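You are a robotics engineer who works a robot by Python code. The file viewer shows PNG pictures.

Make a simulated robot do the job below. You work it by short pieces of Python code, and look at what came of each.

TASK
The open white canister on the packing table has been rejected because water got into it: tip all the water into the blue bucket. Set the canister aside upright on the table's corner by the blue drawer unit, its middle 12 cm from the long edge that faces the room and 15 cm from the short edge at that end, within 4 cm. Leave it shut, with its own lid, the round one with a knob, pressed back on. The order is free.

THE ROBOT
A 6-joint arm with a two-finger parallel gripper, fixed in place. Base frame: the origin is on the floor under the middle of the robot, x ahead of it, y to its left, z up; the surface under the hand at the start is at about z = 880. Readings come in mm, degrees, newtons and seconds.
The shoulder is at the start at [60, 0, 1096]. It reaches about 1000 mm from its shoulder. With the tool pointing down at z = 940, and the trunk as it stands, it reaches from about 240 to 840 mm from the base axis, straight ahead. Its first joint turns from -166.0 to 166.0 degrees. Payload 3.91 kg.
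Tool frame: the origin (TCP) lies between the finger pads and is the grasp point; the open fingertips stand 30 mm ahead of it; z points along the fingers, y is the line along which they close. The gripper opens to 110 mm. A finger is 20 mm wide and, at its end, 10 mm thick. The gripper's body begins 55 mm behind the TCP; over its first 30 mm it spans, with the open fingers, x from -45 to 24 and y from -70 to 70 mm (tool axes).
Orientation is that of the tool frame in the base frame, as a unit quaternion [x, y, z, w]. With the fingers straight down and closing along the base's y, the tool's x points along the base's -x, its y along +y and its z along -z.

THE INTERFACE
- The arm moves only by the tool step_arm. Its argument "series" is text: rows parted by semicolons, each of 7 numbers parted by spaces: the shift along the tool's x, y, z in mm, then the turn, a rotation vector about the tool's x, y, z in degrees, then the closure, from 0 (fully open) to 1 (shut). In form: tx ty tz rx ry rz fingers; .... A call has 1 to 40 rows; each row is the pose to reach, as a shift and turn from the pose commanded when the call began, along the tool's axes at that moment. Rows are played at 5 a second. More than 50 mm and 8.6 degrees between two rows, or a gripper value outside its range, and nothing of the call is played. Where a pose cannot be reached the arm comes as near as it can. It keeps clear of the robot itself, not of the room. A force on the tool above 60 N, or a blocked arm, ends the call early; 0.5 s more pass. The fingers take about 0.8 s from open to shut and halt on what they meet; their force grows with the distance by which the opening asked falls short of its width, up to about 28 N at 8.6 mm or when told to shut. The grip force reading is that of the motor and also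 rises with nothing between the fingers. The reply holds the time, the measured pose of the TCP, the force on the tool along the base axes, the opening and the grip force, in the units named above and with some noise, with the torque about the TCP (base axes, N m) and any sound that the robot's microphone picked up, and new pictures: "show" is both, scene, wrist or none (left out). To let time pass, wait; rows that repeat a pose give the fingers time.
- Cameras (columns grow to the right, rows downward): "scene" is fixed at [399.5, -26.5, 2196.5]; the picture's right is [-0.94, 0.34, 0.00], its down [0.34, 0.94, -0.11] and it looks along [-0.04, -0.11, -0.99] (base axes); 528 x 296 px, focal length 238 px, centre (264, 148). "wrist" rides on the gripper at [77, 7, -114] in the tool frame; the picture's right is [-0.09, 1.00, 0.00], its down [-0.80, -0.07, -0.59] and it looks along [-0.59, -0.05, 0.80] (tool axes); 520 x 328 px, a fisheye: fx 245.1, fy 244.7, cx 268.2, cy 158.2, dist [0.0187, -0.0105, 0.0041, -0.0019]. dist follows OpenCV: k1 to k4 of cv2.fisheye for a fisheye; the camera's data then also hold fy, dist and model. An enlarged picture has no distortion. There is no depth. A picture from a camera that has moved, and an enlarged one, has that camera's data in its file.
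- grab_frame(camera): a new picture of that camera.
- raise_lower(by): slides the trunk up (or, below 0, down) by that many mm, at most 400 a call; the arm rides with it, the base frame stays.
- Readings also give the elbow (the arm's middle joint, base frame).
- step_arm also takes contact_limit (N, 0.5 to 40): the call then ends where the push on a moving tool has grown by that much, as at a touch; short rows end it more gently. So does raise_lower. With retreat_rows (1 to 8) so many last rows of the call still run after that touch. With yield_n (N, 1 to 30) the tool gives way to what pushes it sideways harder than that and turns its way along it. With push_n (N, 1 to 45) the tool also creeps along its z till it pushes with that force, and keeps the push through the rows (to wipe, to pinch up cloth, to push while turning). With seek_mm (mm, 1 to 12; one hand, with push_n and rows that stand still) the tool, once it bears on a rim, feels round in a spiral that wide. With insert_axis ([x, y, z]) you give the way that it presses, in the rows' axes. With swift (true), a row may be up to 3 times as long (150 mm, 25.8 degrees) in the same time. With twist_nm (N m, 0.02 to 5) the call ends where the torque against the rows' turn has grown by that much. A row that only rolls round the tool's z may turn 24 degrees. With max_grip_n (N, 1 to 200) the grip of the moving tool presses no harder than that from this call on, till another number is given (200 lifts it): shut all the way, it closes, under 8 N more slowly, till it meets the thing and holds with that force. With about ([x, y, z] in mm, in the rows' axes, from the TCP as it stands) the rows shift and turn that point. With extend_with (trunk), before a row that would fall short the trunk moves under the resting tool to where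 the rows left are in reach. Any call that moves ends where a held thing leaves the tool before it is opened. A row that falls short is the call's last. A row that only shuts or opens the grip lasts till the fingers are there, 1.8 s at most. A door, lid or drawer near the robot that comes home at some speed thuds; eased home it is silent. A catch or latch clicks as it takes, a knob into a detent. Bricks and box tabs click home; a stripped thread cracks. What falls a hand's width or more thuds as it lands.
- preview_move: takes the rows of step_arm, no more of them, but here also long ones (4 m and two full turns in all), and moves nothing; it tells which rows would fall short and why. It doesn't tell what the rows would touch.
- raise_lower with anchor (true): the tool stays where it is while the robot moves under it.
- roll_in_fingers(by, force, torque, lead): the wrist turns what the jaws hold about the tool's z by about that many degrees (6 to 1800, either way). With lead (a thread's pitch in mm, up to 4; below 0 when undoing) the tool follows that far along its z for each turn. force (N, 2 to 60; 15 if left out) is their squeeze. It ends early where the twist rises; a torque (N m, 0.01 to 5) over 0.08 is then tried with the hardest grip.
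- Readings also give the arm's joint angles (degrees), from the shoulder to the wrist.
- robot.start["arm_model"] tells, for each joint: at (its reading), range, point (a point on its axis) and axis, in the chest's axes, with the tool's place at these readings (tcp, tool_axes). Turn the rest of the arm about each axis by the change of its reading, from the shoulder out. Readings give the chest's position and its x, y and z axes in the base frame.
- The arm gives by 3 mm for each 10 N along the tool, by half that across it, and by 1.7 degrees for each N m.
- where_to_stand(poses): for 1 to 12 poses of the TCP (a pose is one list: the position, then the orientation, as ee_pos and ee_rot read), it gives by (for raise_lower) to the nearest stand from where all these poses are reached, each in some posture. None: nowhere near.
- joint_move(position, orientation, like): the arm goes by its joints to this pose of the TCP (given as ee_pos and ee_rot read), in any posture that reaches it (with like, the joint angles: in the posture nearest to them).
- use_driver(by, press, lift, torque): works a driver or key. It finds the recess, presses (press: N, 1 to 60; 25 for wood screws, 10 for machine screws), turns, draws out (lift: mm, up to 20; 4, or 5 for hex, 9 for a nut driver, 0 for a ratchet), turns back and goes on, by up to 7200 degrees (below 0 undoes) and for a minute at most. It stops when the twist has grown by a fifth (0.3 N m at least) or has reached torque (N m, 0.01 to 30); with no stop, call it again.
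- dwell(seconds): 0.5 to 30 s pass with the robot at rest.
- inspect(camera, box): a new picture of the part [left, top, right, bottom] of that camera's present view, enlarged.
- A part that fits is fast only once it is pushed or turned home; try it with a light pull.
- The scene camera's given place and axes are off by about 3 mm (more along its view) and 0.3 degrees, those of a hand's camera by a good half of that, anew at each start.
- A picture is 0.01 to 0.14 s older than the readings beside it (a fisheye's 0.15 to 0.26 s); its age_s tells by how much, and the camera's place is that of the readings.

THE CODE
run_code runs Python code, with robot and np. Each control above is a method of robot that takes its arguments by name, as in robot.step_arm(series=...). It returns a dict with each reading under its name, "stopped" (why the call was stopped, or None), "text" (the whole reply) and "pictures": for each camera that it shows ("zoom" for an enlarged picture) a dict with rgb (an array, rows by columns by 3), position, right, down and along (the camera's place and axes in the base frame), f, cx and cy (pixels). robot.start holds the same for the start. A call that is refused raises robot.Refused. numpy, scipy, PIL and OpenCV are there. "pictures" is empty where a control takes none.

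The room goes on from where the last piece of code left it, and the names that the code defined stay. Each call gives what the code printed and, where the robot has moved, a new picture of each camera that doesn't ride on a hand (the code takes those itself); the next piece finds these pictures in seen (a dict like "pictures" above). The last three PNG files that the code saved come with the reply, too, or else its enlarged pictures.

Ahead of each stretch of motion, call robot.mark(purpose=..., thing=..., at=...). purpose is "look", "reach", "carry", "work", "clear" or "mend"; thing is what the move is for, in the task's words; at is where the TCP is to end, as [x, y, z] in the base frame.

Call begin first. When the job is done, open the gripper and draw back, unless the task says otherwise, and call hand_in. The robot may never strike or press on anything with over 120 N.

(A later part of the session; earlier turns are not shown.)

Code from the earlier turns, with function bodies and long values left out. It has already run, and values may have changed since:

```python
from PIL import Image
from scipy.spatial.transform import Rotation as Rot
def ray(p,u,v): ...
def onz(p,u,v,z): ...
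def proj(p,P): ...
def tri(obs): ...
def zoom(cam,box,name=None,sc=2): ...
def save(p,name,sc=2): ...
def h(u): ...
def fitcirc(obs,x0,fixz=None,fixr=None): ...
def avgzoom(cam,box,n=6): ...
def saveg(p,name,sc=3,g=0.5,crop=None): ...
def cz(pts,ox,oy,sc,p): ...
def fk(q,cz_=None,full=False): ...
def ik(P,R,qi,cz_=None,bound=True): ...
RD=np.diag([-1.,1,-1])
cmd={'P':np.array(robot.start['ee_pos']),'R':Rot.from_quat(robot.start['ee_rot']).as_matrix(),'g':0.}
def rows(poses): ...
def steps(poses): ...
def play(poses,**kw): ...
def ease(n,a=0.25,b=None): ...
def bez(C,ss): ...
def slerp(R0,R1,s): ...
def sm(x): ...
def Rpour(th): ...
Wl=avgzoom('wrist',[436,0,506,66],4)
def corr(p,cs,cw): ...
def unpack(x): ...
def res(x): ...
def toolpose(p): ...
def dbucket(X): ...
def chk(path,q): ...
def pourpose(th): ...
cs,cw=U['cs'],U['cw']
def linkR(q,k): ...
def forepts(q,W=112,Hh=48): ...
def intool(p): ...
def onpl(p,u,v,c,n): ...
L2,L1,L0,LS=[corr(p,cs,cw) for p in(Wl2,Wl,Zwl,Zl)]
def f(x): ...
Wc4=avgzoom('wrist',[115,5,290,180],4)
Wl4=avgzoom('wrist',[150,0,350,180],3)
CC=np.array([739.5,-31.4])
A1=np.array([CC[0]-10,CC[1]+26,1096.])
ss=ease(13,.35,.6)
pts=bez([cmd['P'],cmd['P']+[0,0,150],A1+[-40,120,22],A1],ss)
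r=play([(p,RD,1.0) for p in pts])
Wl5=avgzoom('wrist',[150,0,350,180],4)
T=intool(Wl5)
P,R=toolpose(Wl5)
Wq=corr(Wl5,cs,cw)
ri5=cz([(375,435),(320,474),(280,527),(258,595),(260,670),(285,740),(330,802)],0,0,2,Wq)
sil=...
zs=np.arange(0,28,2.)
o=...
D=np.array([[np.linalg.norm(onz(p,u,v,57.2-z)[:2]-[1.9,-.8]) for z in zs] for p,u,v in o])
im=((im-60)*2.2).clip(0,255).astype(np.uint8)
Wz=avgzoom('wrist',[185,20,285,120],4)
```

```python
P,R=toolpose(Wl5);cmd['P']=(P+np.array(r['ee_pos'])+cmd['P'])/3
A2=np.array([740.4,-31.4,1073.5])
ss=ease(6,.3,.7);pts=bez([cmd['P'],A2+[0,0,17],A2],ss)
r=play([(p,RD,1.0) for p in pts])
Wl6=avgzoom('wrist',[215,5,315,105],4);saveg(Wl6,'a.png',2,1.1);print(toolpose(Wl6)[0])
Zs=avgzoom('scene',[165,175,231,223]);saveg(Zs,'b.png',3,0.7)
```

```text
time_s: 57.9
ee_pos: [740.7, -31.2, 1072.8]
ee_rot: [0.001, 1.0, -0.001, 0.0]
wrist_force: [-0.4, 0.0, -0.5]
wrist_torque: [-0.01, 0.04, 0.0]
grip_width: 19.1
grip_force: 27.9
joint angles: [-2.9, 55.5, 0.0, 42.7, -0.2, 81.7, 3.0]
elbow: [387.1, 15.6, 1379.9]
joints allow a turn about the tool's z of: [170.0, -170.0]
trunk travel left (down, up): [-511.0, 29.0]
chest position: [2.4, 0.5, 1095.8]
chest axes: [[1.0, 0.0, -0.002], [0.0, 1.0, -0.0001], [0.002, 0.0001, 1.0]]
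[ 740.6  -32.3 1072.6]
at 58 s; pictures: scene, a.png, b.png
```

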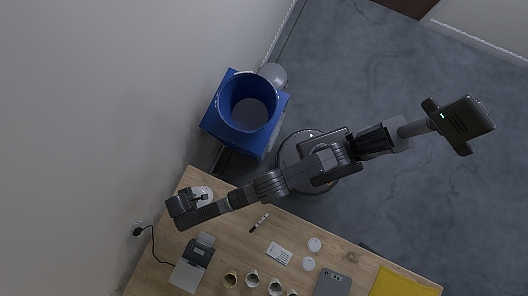

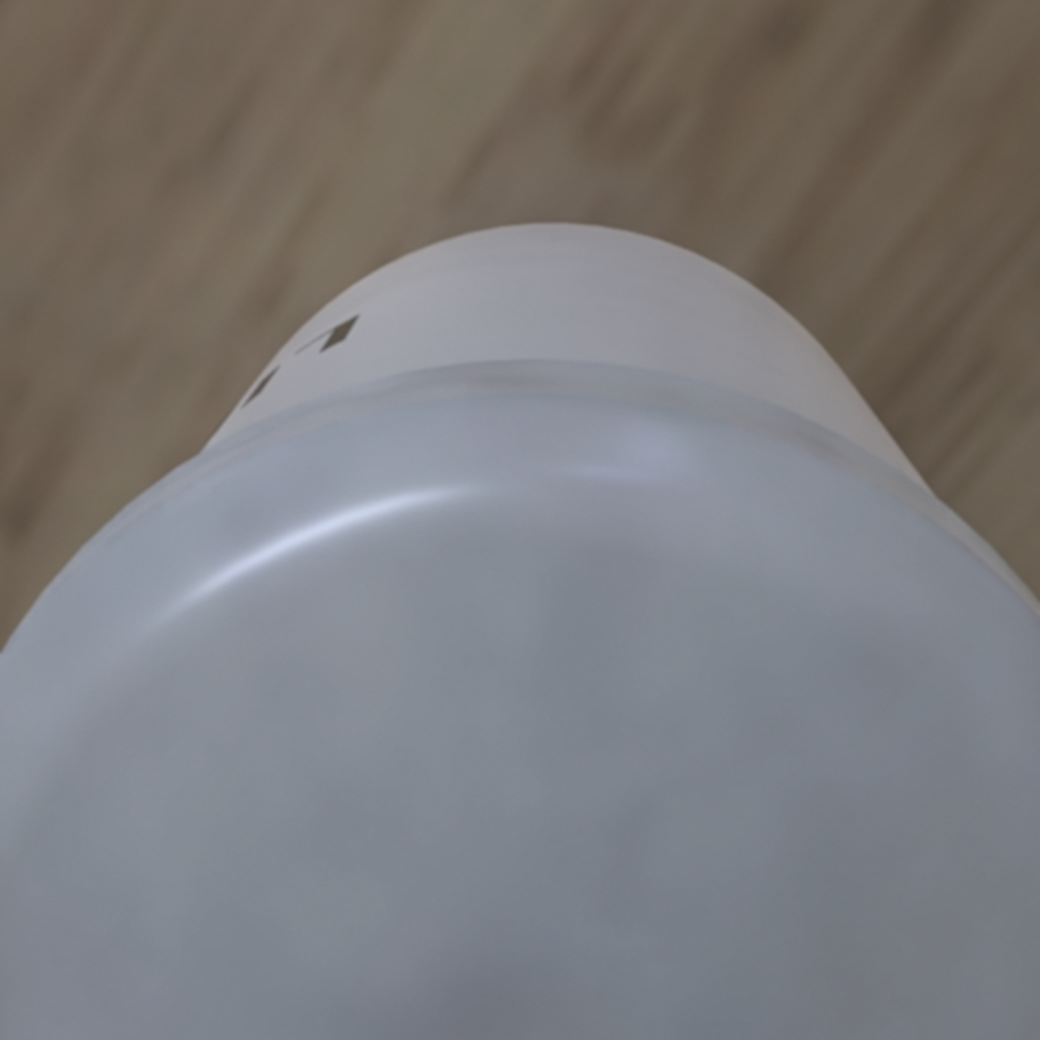

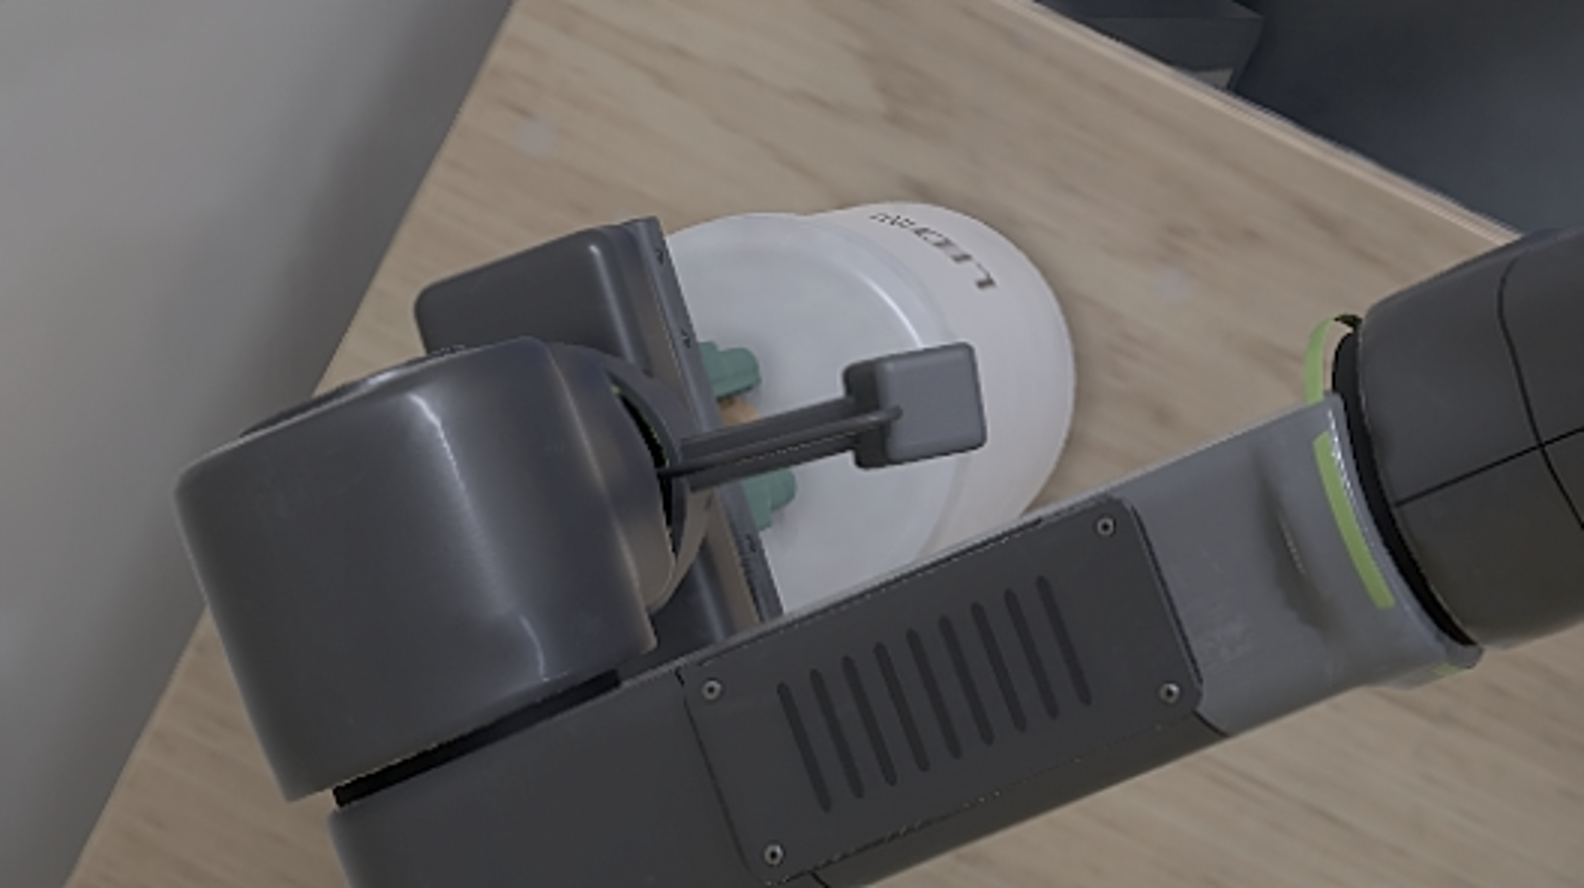

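```python
Wq=corr(Wl6,cs,cw);P,R=toolpose(Wl6)
print('bottom',fitcirc(cz([(340,294),(400,258),(470,232),(550,222),(630,231),(700,256),(760,291)],0,0,2,Wq),[740,-31,880,52],fixz=880.4,fixr=53.2))
o=Wq['position'][:2];ds=[ray(Wq,u/2,v/2)[:2] for u,v in[(205,449),(250,387),(930,490),(860,394)]];ang=[np.arctan2(d[1],d[0]) for d in ds];print(np.degrees(ang))
a1,a2=np.mean(ang[:2]),np.mean(ang[2:]);m=(a1+a2)/2;print('by sides',o+53.2/np.sin(abs(a2-a1)/2)*np.array([np.cos(m),np.sin(m)]))
print('lid',P+R@[1.2,-.85,58.5])
```

```text
bottom (array([740.5, -32.6, 880. ,  52. ]), array([-0.1, -0.1,  0.1,  0.1,  0.1, -0.1, -0.1]))
[-48.7 -49.   37.5  37.6]
by sides [740.7 -32.5]
lid [ 739.3  -33.5 1014.1]
at 58 s; pictures: none, as the robot has not moved
```

```python
A3=A2+[0.9,0.9,0]
robot.mark(purpose='work',thing='round lid pressed onto the canister',at=[741,-31,1055])
r=play([(np.array([A3[0],A3[1],z]),RD,1.0) for z in np.arange(1072,1051,-2.)],contact_limit=8,show='wrist');save(r['pictures']['wrist'],'a.png')
print(toolpose(r['pictures']['wrist'])[0])
```

```text
time_s: 60.5
ee_pos: [742.3, -30.4, 1059.6]
ee_rot: [0.001, 1.0, -0.001, 0.0]
wrist_force: [-0.4, -0.8, -0.1]
wrist_torque: [-0.01, -0.01, -0.03]
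grip_width: 19.1
grip_force: 28.1
joint angles: [-3.0, 56.4, 0.0, 43.2, -0.2, 80.3, 3.1]
elbow: [389.5, 16.0, 1377.1]
joints allow a turn about the tool's z of: [170.0, -170.0]
trunk travel left (down, up): [-511.0, 29.0]
chest position: [2.4, 0.4, 1095.7]
chest axes: [[1.0, 0.0001, -0.0019], [-0.0001, 1.0, 0.0], [0.0019, 0.0, 1.0]]
stopped in row 10: the force on the tool changed by as much as was asked; the commanded pose now lies on the row's line, as far along as the tool got
[ 742.7  -30.2 1060.2]
at 61 s; pictures: scene, a.png
```

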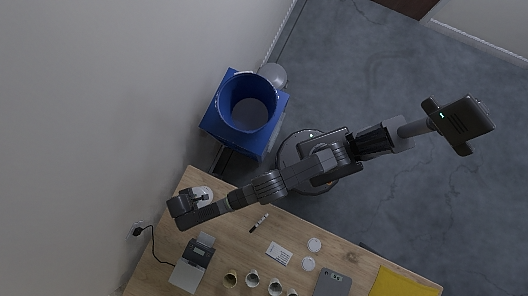

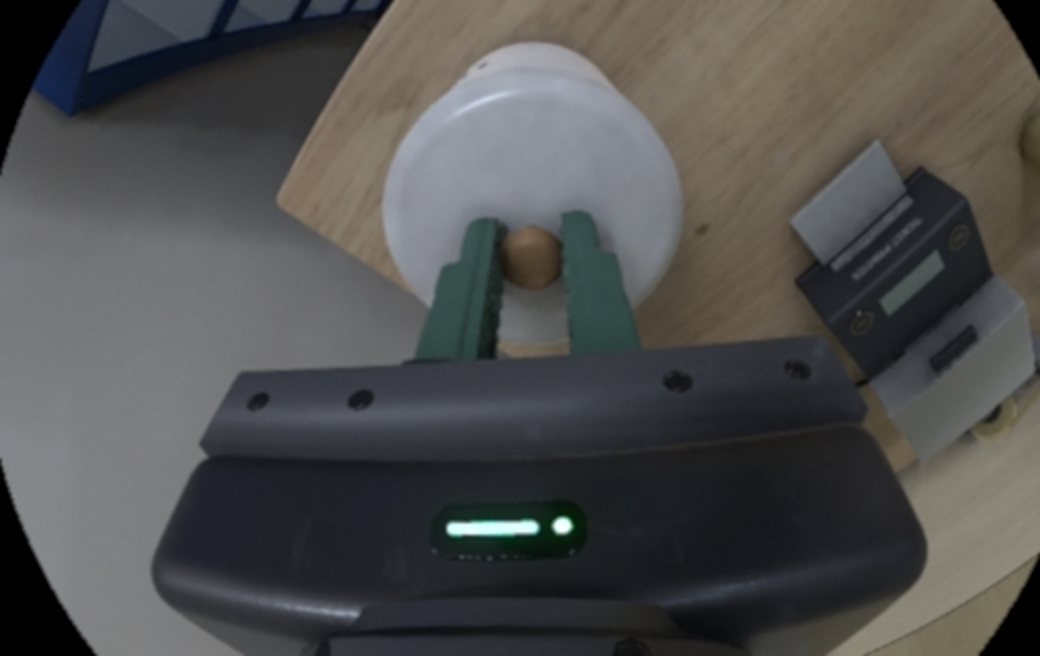

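```python
Wl7=avgzoom('wrist',[150,0,350,180],3)
r=robot.step_arm(series='; '.join(['0 0 0 0 0 0 1']*7),push_n=30,show='wrist');print(r['text'])
Wl8=avgzoom('wrist',[150,0,350,180],3);saveg(Wl7,'a.png',2,.9);saveg(Wl8,'b.png',2,.9);print(toolpose(Wl8)[0])
```

```text
time_s: 62.3
ee_pos: [740.6, -30.5, 1057.5]
ee_rot: [0.001, 1.0, -0.001, 0.004]
wrist_force: [-4.6, -1.2, 28.7]
mean force: [-4.83, -1.05, 22.33]
wrist_torque: [0.05, 0.13, 0.02]
grip_width: 19.1
grip_force: 28.0
joint angles: [-2.9, 56.7, 0.0, 43.4, -0.2, 79.5, 3.0]
elbow: [391.8, 15.3, 1373.8]
joints allow a turn about the tool's z of: [170.0, -170.0]
trunk travel left (down, up): [-511.0, 29.0]
chest position: [-0.6, -0.8, 1094.7]
chest axes: [[1.0, 0.0001, 0.0011], [-0.0001, 1.0, 0.0], [-0.0011, 0.0, 1.0]]
heard: snap
[ 740.3  -30.9 1058. ]
at 62 s; pictures: scene, a.png, b.png
```

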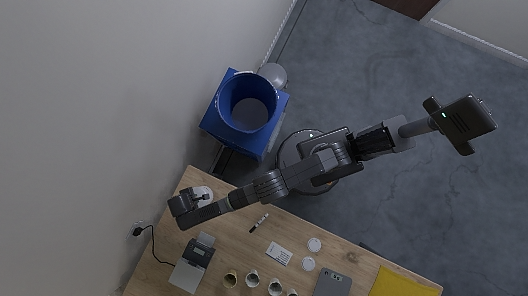

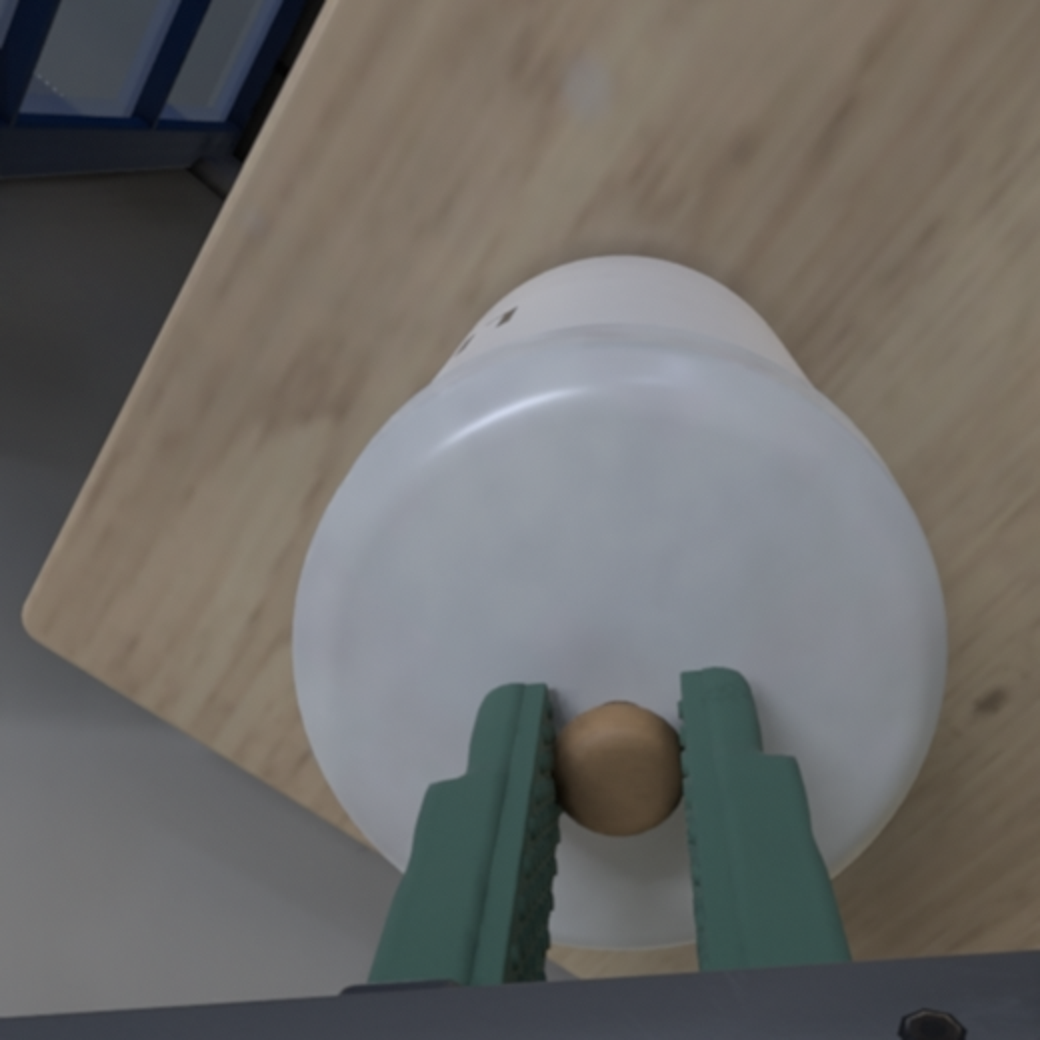

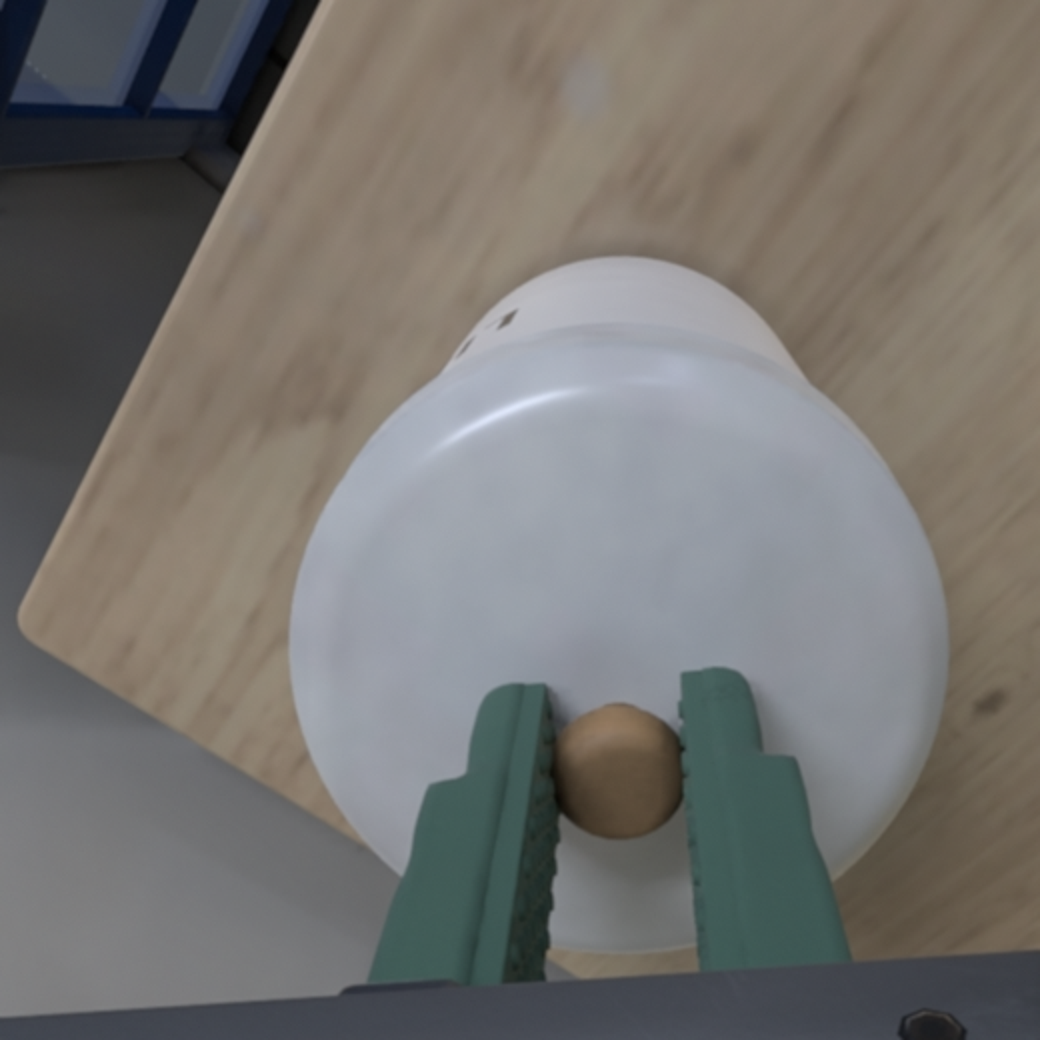

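```python
robot.mark(purpose='work',thing='light pull to check the lid',at=[741,-31,1062])
r=robot.step_arm(series='; '.join('0 0 %g 0 0 0 1'%z for z in(-4,-9,-12,-13.5,-13.5,-13.5,-13.5)));print(r['text'])
Wl9=avgzoom('wrist',[150,0,350,180],3);saveg(Wl9,'a.png',2,.9);print(toolpose(Wl9)[0])
```

```text
time_s: 63.8
ee_pos: [742.0, -30.1, 1057.7]
ee_rot: [0.002, 1.0, -0.002, 0.0]
wrist_force: [-1.5, -1.4, 3.4]
mean force: [-1.61, -0.63, 3.2]
wrist_torque: [-0.03, 0.03, 0.01]
grip_width: 19.1
grip_force: 28.3
joint angles: [-3.0, 56.5, 0.0, 43.3, -0.3, 80.0, 3.1]
elbow: [390.3, 15.2, 1375.0]
joints allow a turn about the tool's z of: [170.0, -170.0]
trunk travel left (down, up): [-511.0, 29.0]
chest position: [1.6, -0.6, 1096.0]
chest axes: [[1.0, 0.0, -0.0015], [0.0, 1.0, 0.0], [0.0015, 0.0, 1.0]]
[ 742.1  -30.5 1058.3]
at 64 s; pictures: scene, a.png
```

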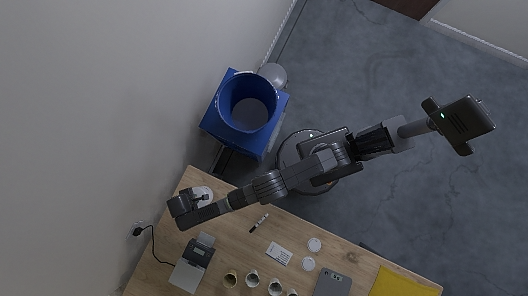

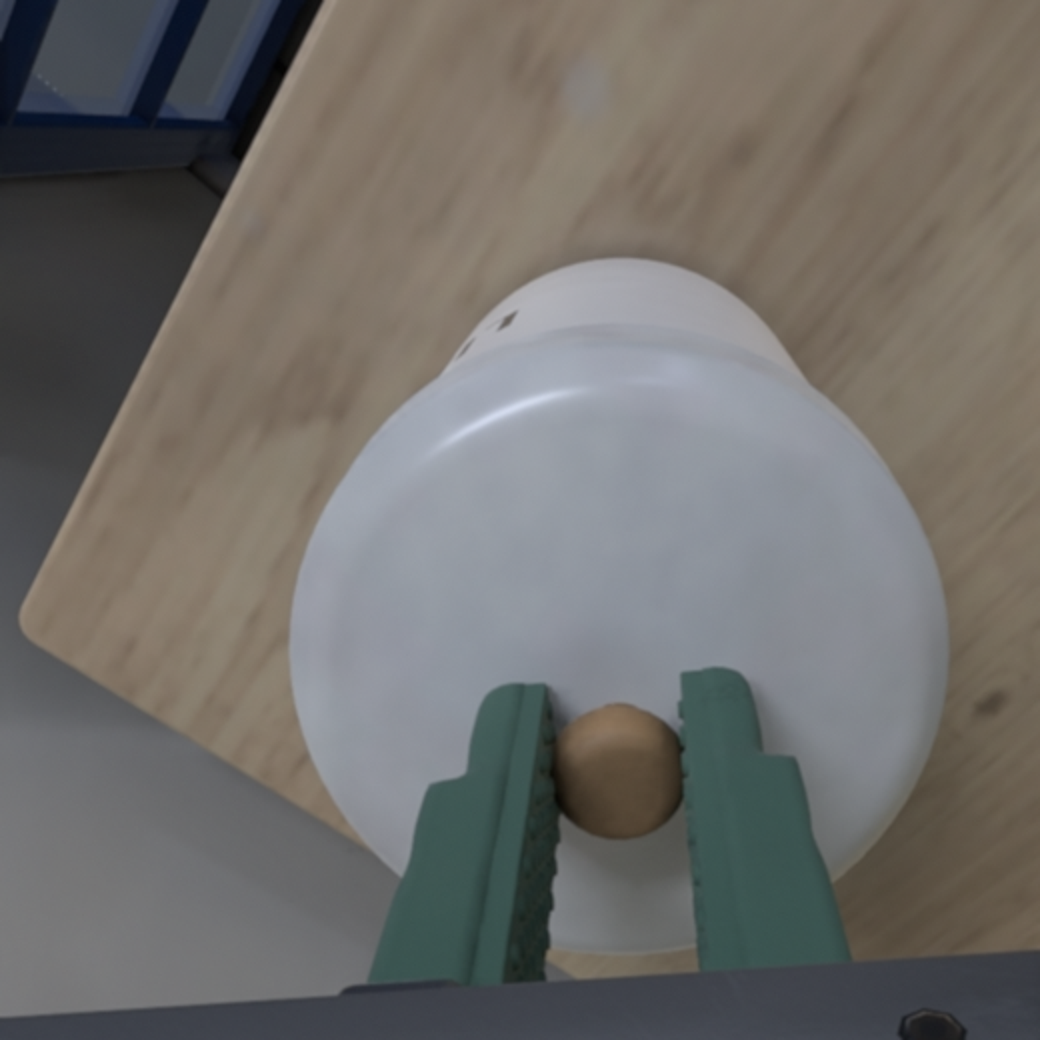

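```python
r=robot.step_arm(series='; '.join('0 0 %g 0 0 0 1'%z for z in(-4,-8,-8,-8,-8,-8)));print(r['text'])
Wl10=avgzoom('wrist',[150,0,350,180],3);saveg(Wl10,'a.png',2,.9);print(toolpose(Wl10)[0])
```

```text
time_s: 65.1
ee_pos: [743.2, -30.9, 1063.0]
ee_rot: [0.002, 1.0, -0.002, 0.0]
wrist_force: [-0.6, -0.7, 0.0]
mean force: [-0.83, -0.06, -0.33]
wrist_torque: [-0.01, 0.04, -0.01]
grip_width: 19.1
grip_force: 27.4
joint angles: [-3.0, 56.4, 0.0, 42.6, -0.2, 80.9, 3.1]
elbow: [390.4, 20.5, 1374.3]
joints allow a turn about the tool's z of: [170.0, -170.0]
trunk travel left (down, up): [-511.0, 29.0]
chest position: [2.0, -0.6, 1096.0]
chest axes: [[1.0, 0.0, -0.0019], [0.0, 1.0, 0.0], [0.0019, 0.0, 1.0]]
heard: pop
[ 743.2  -30.9 1063.4]
at 65 s; pictures: scene, a.png
```

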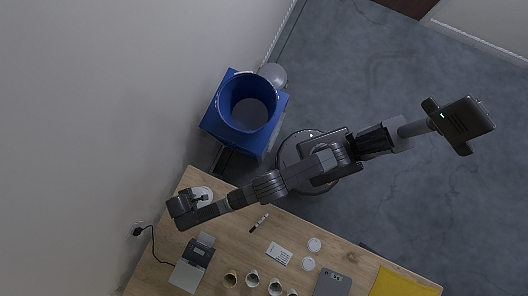

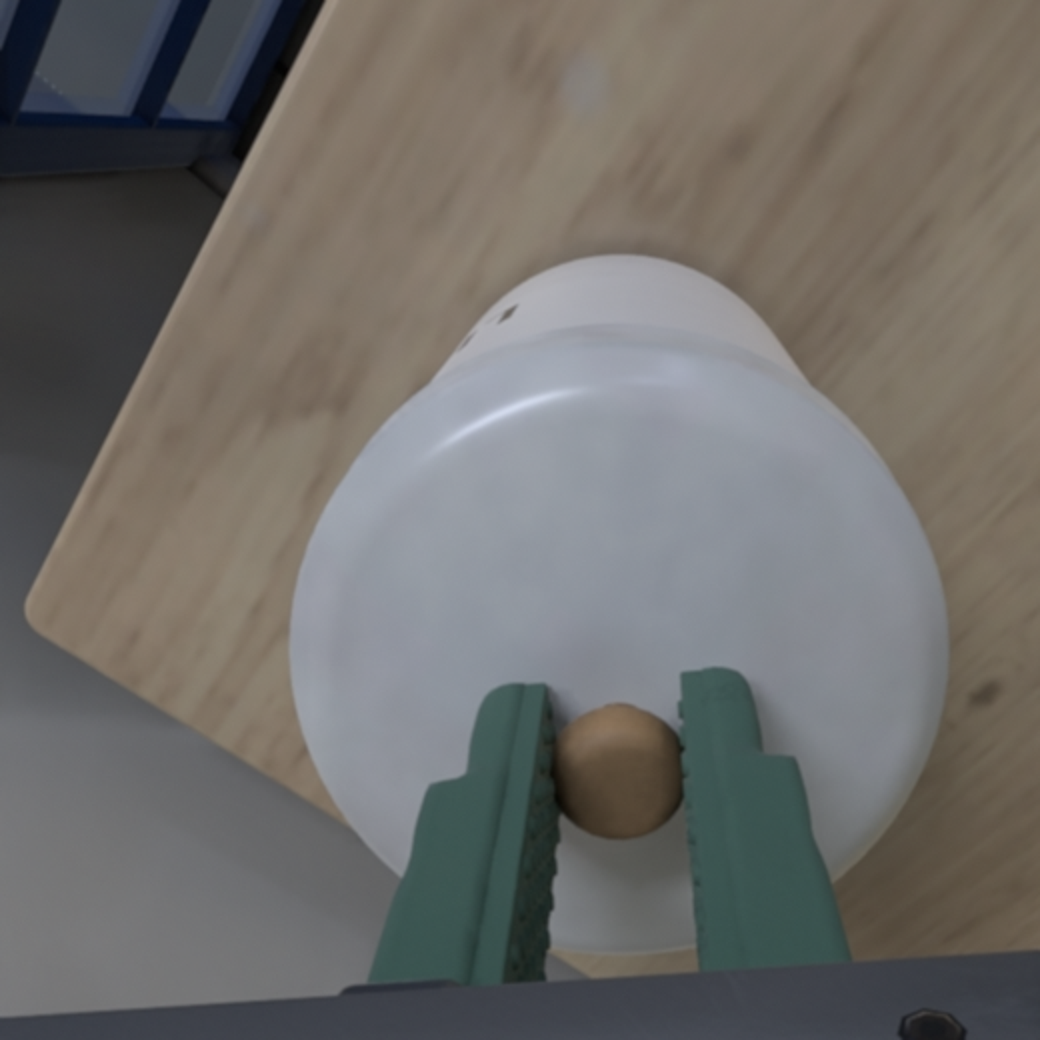

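```python
P,R=toolpose(Wl10);cmd['P']=(P+np.array(r['ee_pos']))/2;cmd['R']=slerp(R,Rot.from_quat(r['ee_rot']).as_matrix(),.5)
robot.mark(purpose='mend',thing='round lid, freed by the test pull',at=[741,-31,1076])
A4=np.array([741.5,-31.2,1077.])
r=play([(cmd['P']+(A4-cmd['P'])*s,slerp(cmd['R'],RD,s),1.0) for s in ease(4,.3,.7)])
Wl11=avgzoom('wrist',[215,5,315,105],4);saveg(Wl11,'a.png',2,1.1);print(toolpose(Wl11)[0])
```

```text
time_s: 66.3
ee_pos: [740.0, -29.4, 1076.6]
ee_rot: [0.0, 1.0, 0.003, 0.001]
wrist_force: [0.6, -0.4, -0.3]
wrist_torque: [-0.03, 0.03, 0.0]
grip_width: 19.1
grip_force: 28.1
joint angles: [-2.9, 55.3, 0.0, 42.4, 0.3, 82.0, 2.9]
elbow: [383.7, 15.6, 1381.7]
joints allow a turn about the tool's z of: [170.0, -170.0]
trunk travel left (down, up): [-511.0, 29.0]
chest position: [2.0, -0.5, 1096.0]
chest axes: [[1.0, 0.0, -0.0019], [0.0, 1.0, -0.0001], [0.0019, 0.0001, 1.0]]
[ 739.7  -31.1 1075.7]
at 66 s; pictures: scene, a.png
```

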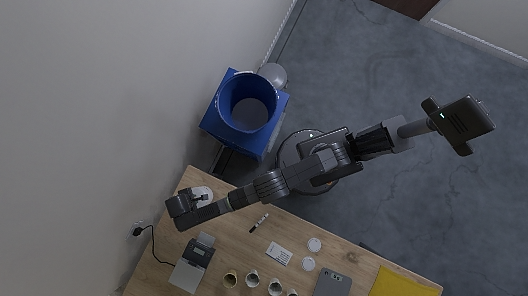

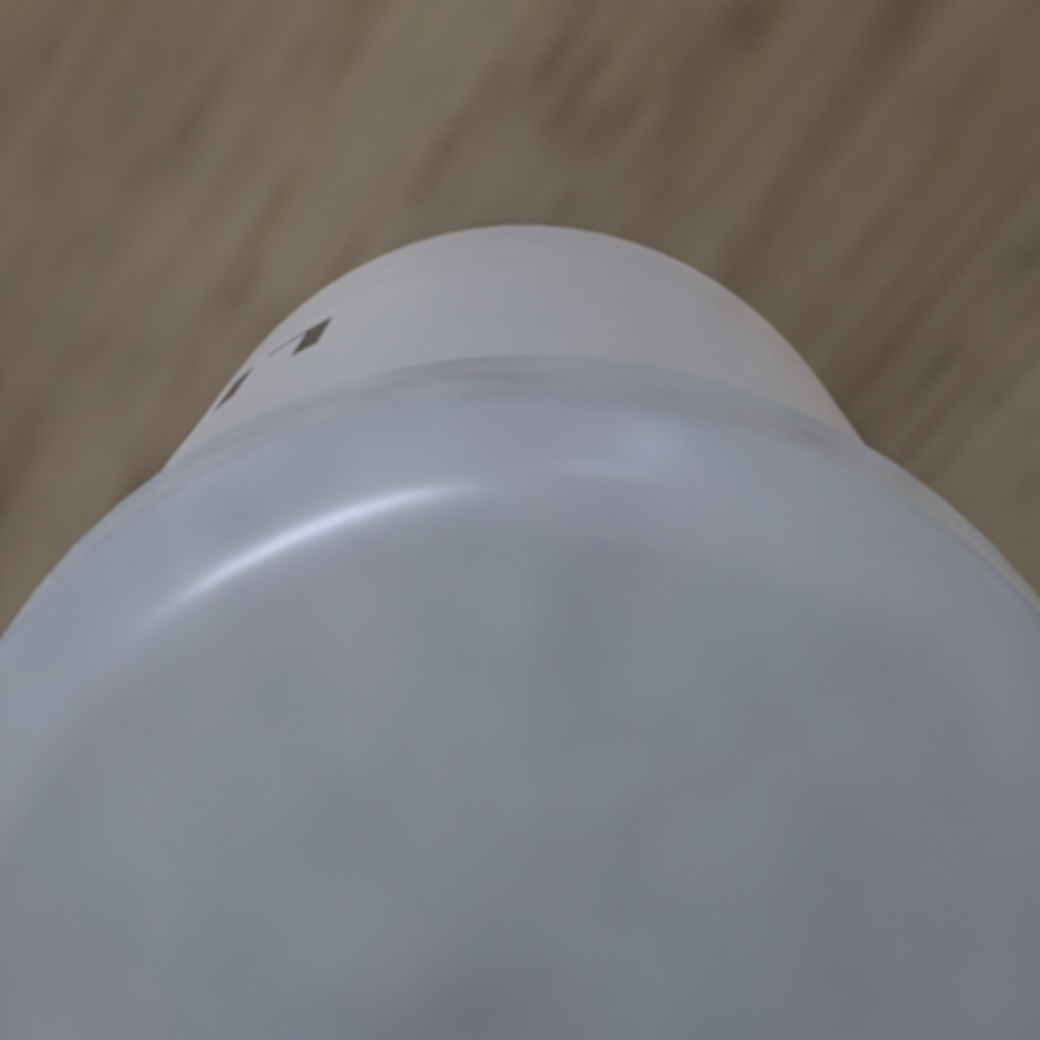

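```python
def canfit(W,bot,sides):
    Wq=corr(W,cs,cw);P,R=toolpose(W)
    c=fitcirc(cz(bot,0,0,2,Wq),[740,-31,880,52],fixz=880.4,fixr=53.2)[0][:2]
    o=Wq['position'][:2];ang=[np.arctan2(*ray(Wq,u/2,v/2)[1::-1]) for u,v in sides];k=len(ang)//2
    a1,a2=np.mean(ang[:k]),np.mean(ang[k:]);m=(a1+a2)/2
    c2=o+53.2/np.sin(abs(a2-a1)/2)*np.array([np.cos(m),np.sin(m)]);l=(P+R@[1.2,-.85,57.5])[:2]
    print('can',c,c2,'lid',l,'can-lid',(c+c2)/2-l,'tilt',Rot.from_matrix(RD.T@R).as_rotvec(degrees=True))
canfit(Wl11,[(320,290),(380,256),(450,232),(525,224),(600,233),(670,257),(730,292)],[(166,467),(220,391),(862,440),(820,381)])
canfit(Wl9,[(520,286),(570,265),(622,258),(675,265),(720,287)],[(443,371),(465,341),(810,385),(780,346)])
```

```text
can [740.5 -33.5] [740.6 -33.4] lid [738.6 -31.7] can-lid [ 1.9 -1.7] tilt [-0.2 -0.1  0.1]
can [741.3 -32.7] [741.7 -32.2] lid [741.  -31.6] can-lid [ 0.5 -0.8] tilt [ 0.3 -0.1 -0. ]
at 66 s; pictures: none, as the robot has not moved
```

```python
A5=A4+[0.9,-1.4,0]
robot.mark(purpose='work',thing='round lid pressed onto the canister',at=[741,-32,1057])
r=play([(np.array([A5[0],A5[1],z]),RD,1.0) for z in [1074,1070,1066,1063,1060,1058,1056,1054,1052,1050]],contact_limit=8)
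assert r['ee_pos'][2]<1062
r=robot.step_arm(series='; '.join(['0 0 0 0 0 0 1']*9),push_n=40);print(r['text'])
Wl12=avgzoom('wrist',[150,0,350,180],3);saveg(Wl12,'a.png',2,.9);print(toolpose(Wl12)[0])
```

```text
time_s: 68.6
ee_pos: [739.9, -30.3, 1058.0]
ee_rot: [0.001, 1.0, 0.002, 0.001]
wrist_force: [-0.8, -1.6, -0.2]
wrist_torque: [-0.06, -0.04, -0.01]
grip_width: 19.1
grip_force: 27.9
joint angles: [-2.9, 56.3, 0.0, 43.7, 0.1, 79.7, 2.9]
elbow: [388.4, 13.6, 1373.8]
joints allow a turn about the tool's z of: [170.0, -170.0]
trunk travel left (down, up): [-511.0, 29.0]
chest position: [2.0, -0.6, 1096.0]
chest axes: [[1.0, 0.0, -0.0019], [0.0, 1.0, 0.0], [0.0019, 0.0, 1.0]]
heard: snap
stopped in row 9: the force on the tool changed by as much as was asked; the commanded pose now lies on the row's line, as far along as the tool got
time_s: 70.7
ee_pos: [739.5, -30.2, 1057.8]
ee_rot: [0.0, 1.0, 0.0, 0.007]
wrist_force: [-0.7, -0.9, 40.8]
mean force: [-0.72, -0.24, 30.79]
wrist_torque: [-0.04, 0.32, -0.05]
grip_width: 19.1
grip_force: 28.2
joint angles: [-2.9, 56.7, 0.0, 43.4, 0.0, 79.3, 2.9]
elbow: [392.0, 18.8, 1373.3]
joints allow a turn about the tool's z of: [170.0, -170.0]
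trunk travel left (down, up): [-511.0, 29.0]
chest position: [-2.0, 0.1, 1096.0]
chest axes: [[1.0, 0.0, 0.0015], [0.0, 1.0, -0.0002], [-0.0015, 0.0002, 1.0]]
[ 741.   -30.3 1058.2]
at 71 s; pictures: scene, a.png
```

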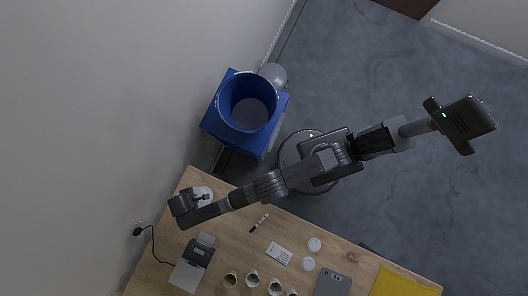

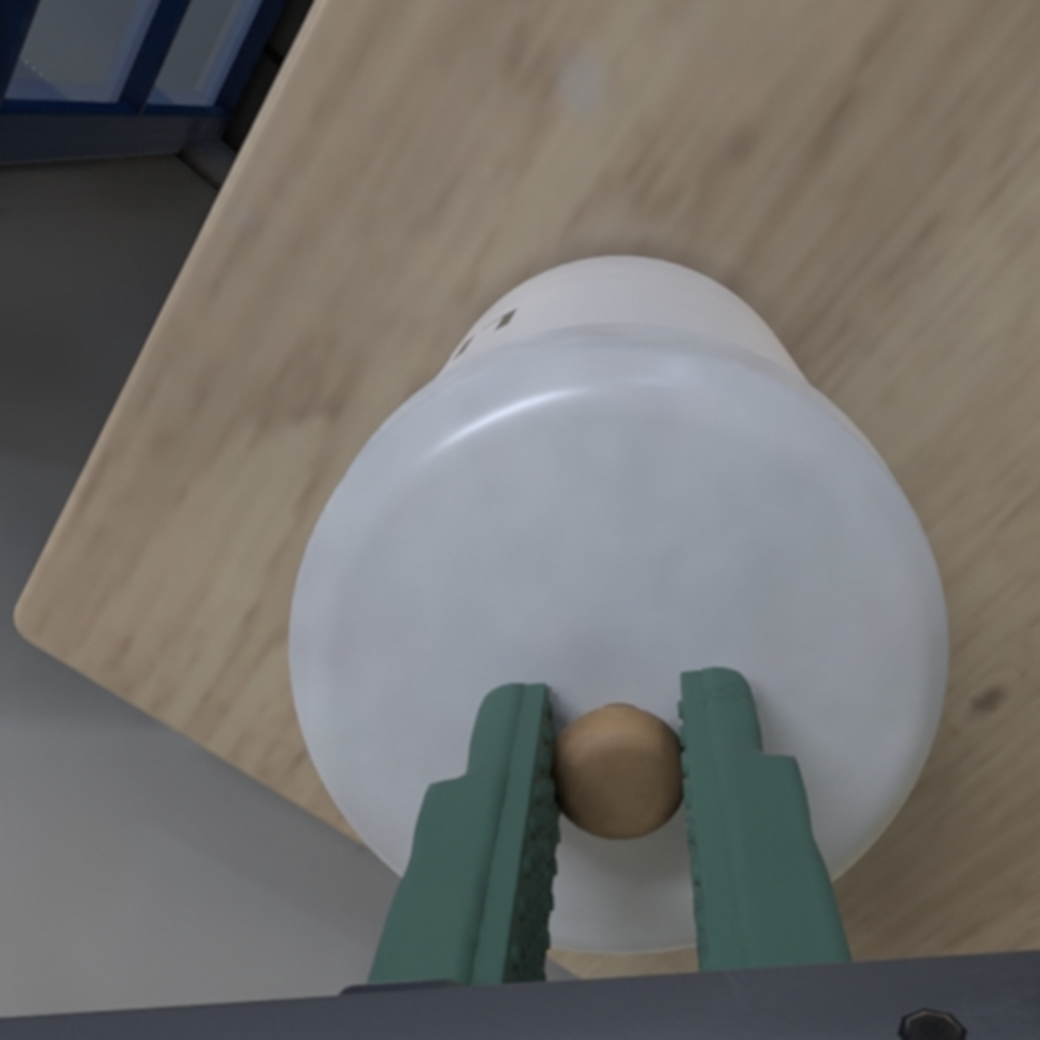

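```python
robot.mark(purpose='work',thing='light pull to check the lid',at=[741,-31,1058])
r=robot.step_arm(series='; '.join('0 0 %g 0 0 0 1'%z for z in(-5,-11,-15.5,-18,-19,-19,-19,-19)));print(r['text'])
```

```text
time_s: 72.4
ee_pos: [740.0, -30.2, 1058.0]
ee_rot: [0.002, 1.0, 0.001, 0.002]
wrist_force: [-1.8, -0.7, 5.3]
mean force: [-1.88, -0.34, 4.89]
wrist_torque: [-0.07, -0.05, -0.03]
grip_width: 19.1
grip_force: 28.6
joint angles: [-2.9, 56.4, 0.0, 43.6, 0.1, 79.7, 3.0]
elbow: [388.0, 16.5, 1373.2]
joints allow a turn about the tool's z of: [170.0, -170.0]
trunk travel left (down, up): [-511.0, 29.0]
chest position: [2.1, 0.1, 1095.3]
chest axes: [[1.0, 0.0, -0.0013], [0.0, 1.0, 0.0], [0.0013, 0.0, 1.0]]
at 72 s; pictures: scene
```

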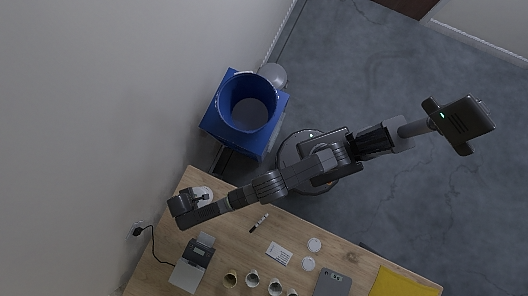

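```python
r=robot.step_arm(series='; '.join('%g 0 %g 0 0 0 1'%(-z*.25,z) for z in(-1.5,-2.5,-3,-3,-3,-3,-3)));print(r['text'])
```

```text
time_s: 73.9
ee_pos: [741.2, -30.3, 1058.1]
ee_rot: [0.002, 1.0, 0.002, 0.001]
wrist_force: [1.0, 0.1, -0.3]
mean force: [0.21, 0.08, -0.11]
wrist_torque: [-0.01, -0.02, 0.02]
grip_width: 19.1
grip_force: 28.1
joint angles: [-2.8, 56.2, 0.0, 43.7, 0.3, 79.9, 2.8]
elbow: [387.5, 14.0, 1377.0]
joints allow a turn about the tool's z of: [170.0, -170.0]
trunk travel left (down, up): [-511.0, 29.0]
chest position: [2.7, 0.6, 1096.5]
chest axes: [[1.0, 0.0001, -0.002], [-0.0001, 1.0, -0.0001], [0.002, 0.0001, 1.0]]
heard: pop
at 74 s; pictures: scene
```

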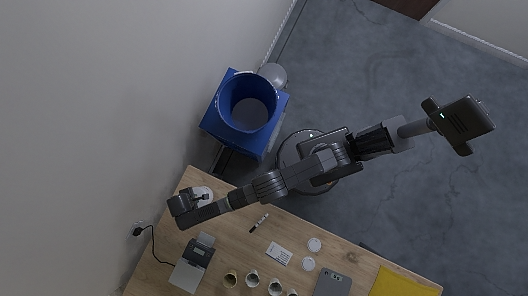

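```python
robot.mark(purpose='mend',thing='round lid, freed by the test pull',at=[741,-31,1074])
r=robot.step_arm(series='; '.join('0 0 %g 0 0 0 1'%z for z in(-5,-12,-16.5)));print(r['text'])
robot.mark(purpose='work',thing='round lid pressed onto the canister',at=[741,-31,1058])
r=robot.step_arm(series='; '.join('0 -0.3 %g 0 0 0 1'%z for z in(4,8.5,12,14)),contact_limit=8);print(r['text'])
assert r['ee_pos'][2]<1064
r=robot.step_arm(series='; '.join(['0 0 0 0 0 0 1']*8),push_n=25);print(r['text'])
Wl13=avgzoom('wrist',[150,0,350,180],3);saveg(Wl13,'a.png',2,.9);print(toolpose(Wl13)[0])
```

```text
time_s: 74.8
ee_pos: [740.6, -31.3, 1074.7]
ee_rot: [0.002, 1.0, 0.002, 0.001]
wrist_force: [0.0, 0.5, -0.5]
wrist_torque: [0.0, -0.01, 0.02]
grip_width: 19.1
grip_force: 27.6
joint angles: [-2.7, 55.4, 0.0, 42.6, 0.3, 81.8, 2.8]
elbow: [385.1, 16.8, 1383.4]
joints allow a turn about the tool's z of: [170.0, -170.0]
trunk travel left (down, up): [-511.0, 29.0]
chest position: [2.6, 0.5, 1096.5]
chest axes: [[1.0, 0.0, -0.0019], [0.0, 1.0, 0.0], [0.0019, 0.0, 1.0]]
time_s: 76.0
ee_pos: [740.8, -30.3, 1059.7]
ee_rot: [0.002, 1.0, 0.002, 0.001]
wrist_force: [-0.7, -0.1, 0.0]
wrist_torque: [0.03, -0.01, -0.01]
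grip_width: 19.1
grip_force: 28.0
joint angles: [-2.8, 56.1, 0.0, 43.6, 0.3, 80.0, 2.8]
elbow: [388.3, 16.3, 1378.6]
joints allow a turn about the tool's z of: [170.0, -170.0]
trunk travel left (down, up): [-511.0, 29.0]
chest position: [2.7, 0.6, 1096.5]
chest axes: [[1.0, 0.0, -0.0021], [0.0, 1.0, -0.0001], [0.0021, 0.0001, 1.0]]
time_s: 77.8
ee_pos: [739.7, -30.6, 1056.0]
ee_rot: [0.001, 1.0, 0.002, 0.004]
wrist_force: [-0.4, 1.8, 23.6]
mean force: [-0.08, 1.5, 18.85]
wrist_torque: [0.06, 0.17, -0.01]
grip_width: 19.1
grip_force: 27.7
joint angles: [-2.8, 56.6, 0.0, 43.5, 0.2, 79.6, 2.8]
elbow: [389.3, 13.9, 1373.2]
joints allow a turn about the tool's z of: [170.0, -170.0]
trunk travel left (down, up): [-511.0, 29.0]
chest position: [0.2, 0.8, 1095.8]
chest axes: [[1.0, 0.0, 0.0001], [0.0, 1.0, -0.0004], [-0.0001, 0.0004, 1.0]]
heard: snap
[ 741.2  -29.7 1057.5]
at 78 s; pictures: scene, a.png
```

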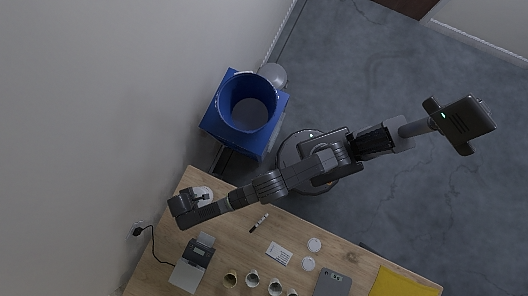

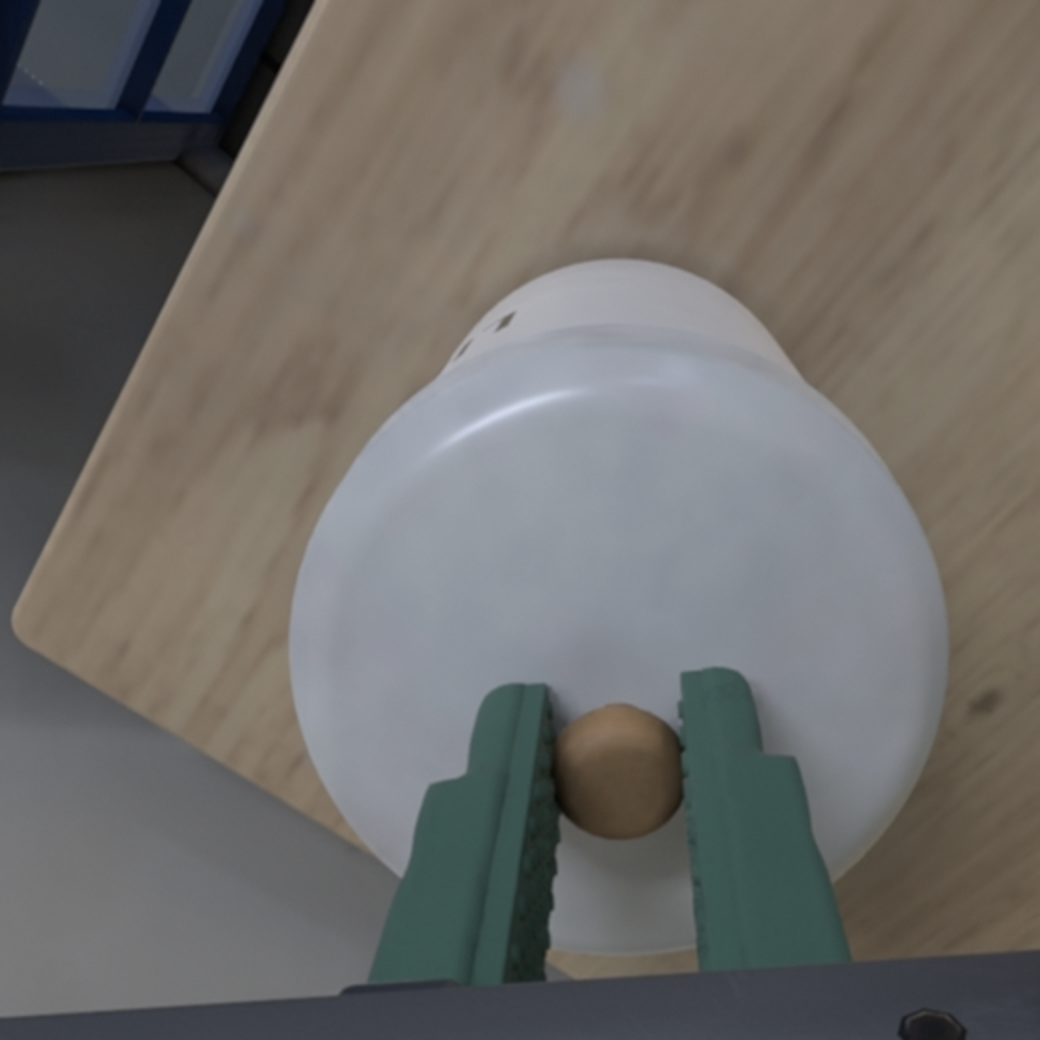

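```python
END=np.array([660,90,1200.])
robot.mark(purpose='clear',thing='shut canister',at=END.tolist())
r=robot.step_arm(series='0 0.2 -4 0 0 0 1; 0 0.5 -8 0 0 0 1; 0 0.5 -8 0 0 0 0.6');print(r['text'])
if 'pop' not in r['text'] and r['grip_width']>36:
    cmd['P']=np.array(r['ee_pos'])-[0,0,max(0,r['wrist_force'][2])/1.9];cmd['R']=RD
    ss=ease(10,.45,.45);pts=bez([cmd['P'],cmd['P']+[0,0,70],cmd['P']+[0,0,130],END],ss)
    r=play([(p,RD,0.6*(1-sm(s*1.3))) for p,s in zip(pts,ss)])
Zf=avgzoom('scene',[165,160,231,215]);saveg(Zf,'a.png',3,0.7)
Wf=robot.grab_frame(camera='wrist')['pictures']['wrist'];saveg(Wf,'b.png',2,.8)
Zg=avgzoom('scene',[150,50,330,190],3);saveg(Zg,'c.png',3,0.6)
```

```text
time_s: 78.9
ee_pos: [740.2, -30.6, 1056.0]
ee_rot: [0.001, 1.0, 0.0, 0.0]
wrist_force: [-0.1, 1.2, 10.7]
wrist_torque: [-0.14, 0.04, -0.03]
grip_width: 43.6
grip_force: 0.1
joint angles: [-2.8, 56.6, 0.0, 43.3, 0.1, 80.1, 2.9]
elbow: [391.3, 13.9, 1373.4]
joints allow a turn about the tool's z of: [170.0, -170.0]
trunk travel left (down, up): [-511.0, 29.0]
chest position: [2.0, 0.9, 1095.1]
chest axes: [[1.0, 0.0001, -0.0009], [-0.0001, 1.0, -0.0003], [0.0009, 0.0003, 1.0]]
time_s: 81.9
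ee_pos: [660.6, 90.9, 1201.6]
ee_rot: [-0.003, 1.0, 0.002, 0.0]
wrist_force: [0.2, -1.0, -0.8]
wrist_torque: [-0.02, 0.04, 0.0]
grip_width: 109.8
grip_force: 0.1
joint angles: [-14.7, 40.3, 0.0, 49.4, 0.2, 90.1, 14.4]
elbow: [292.5, 59.1, 1458.1]
joints allow a turn about the tool's z of: [150.0, -180.0]
trunk travel left (down, up): [-511.0, 29.0]
chest position: [1.1, 0.2, 1095.5]
chest axes: [[1.0, 0.0, -0.0015], [0.0, 1.0, -0.0004], [0.0015, 0.0004, 1.0]]
at 82 s; pictures: scene, a.png, b.png, c.png
```

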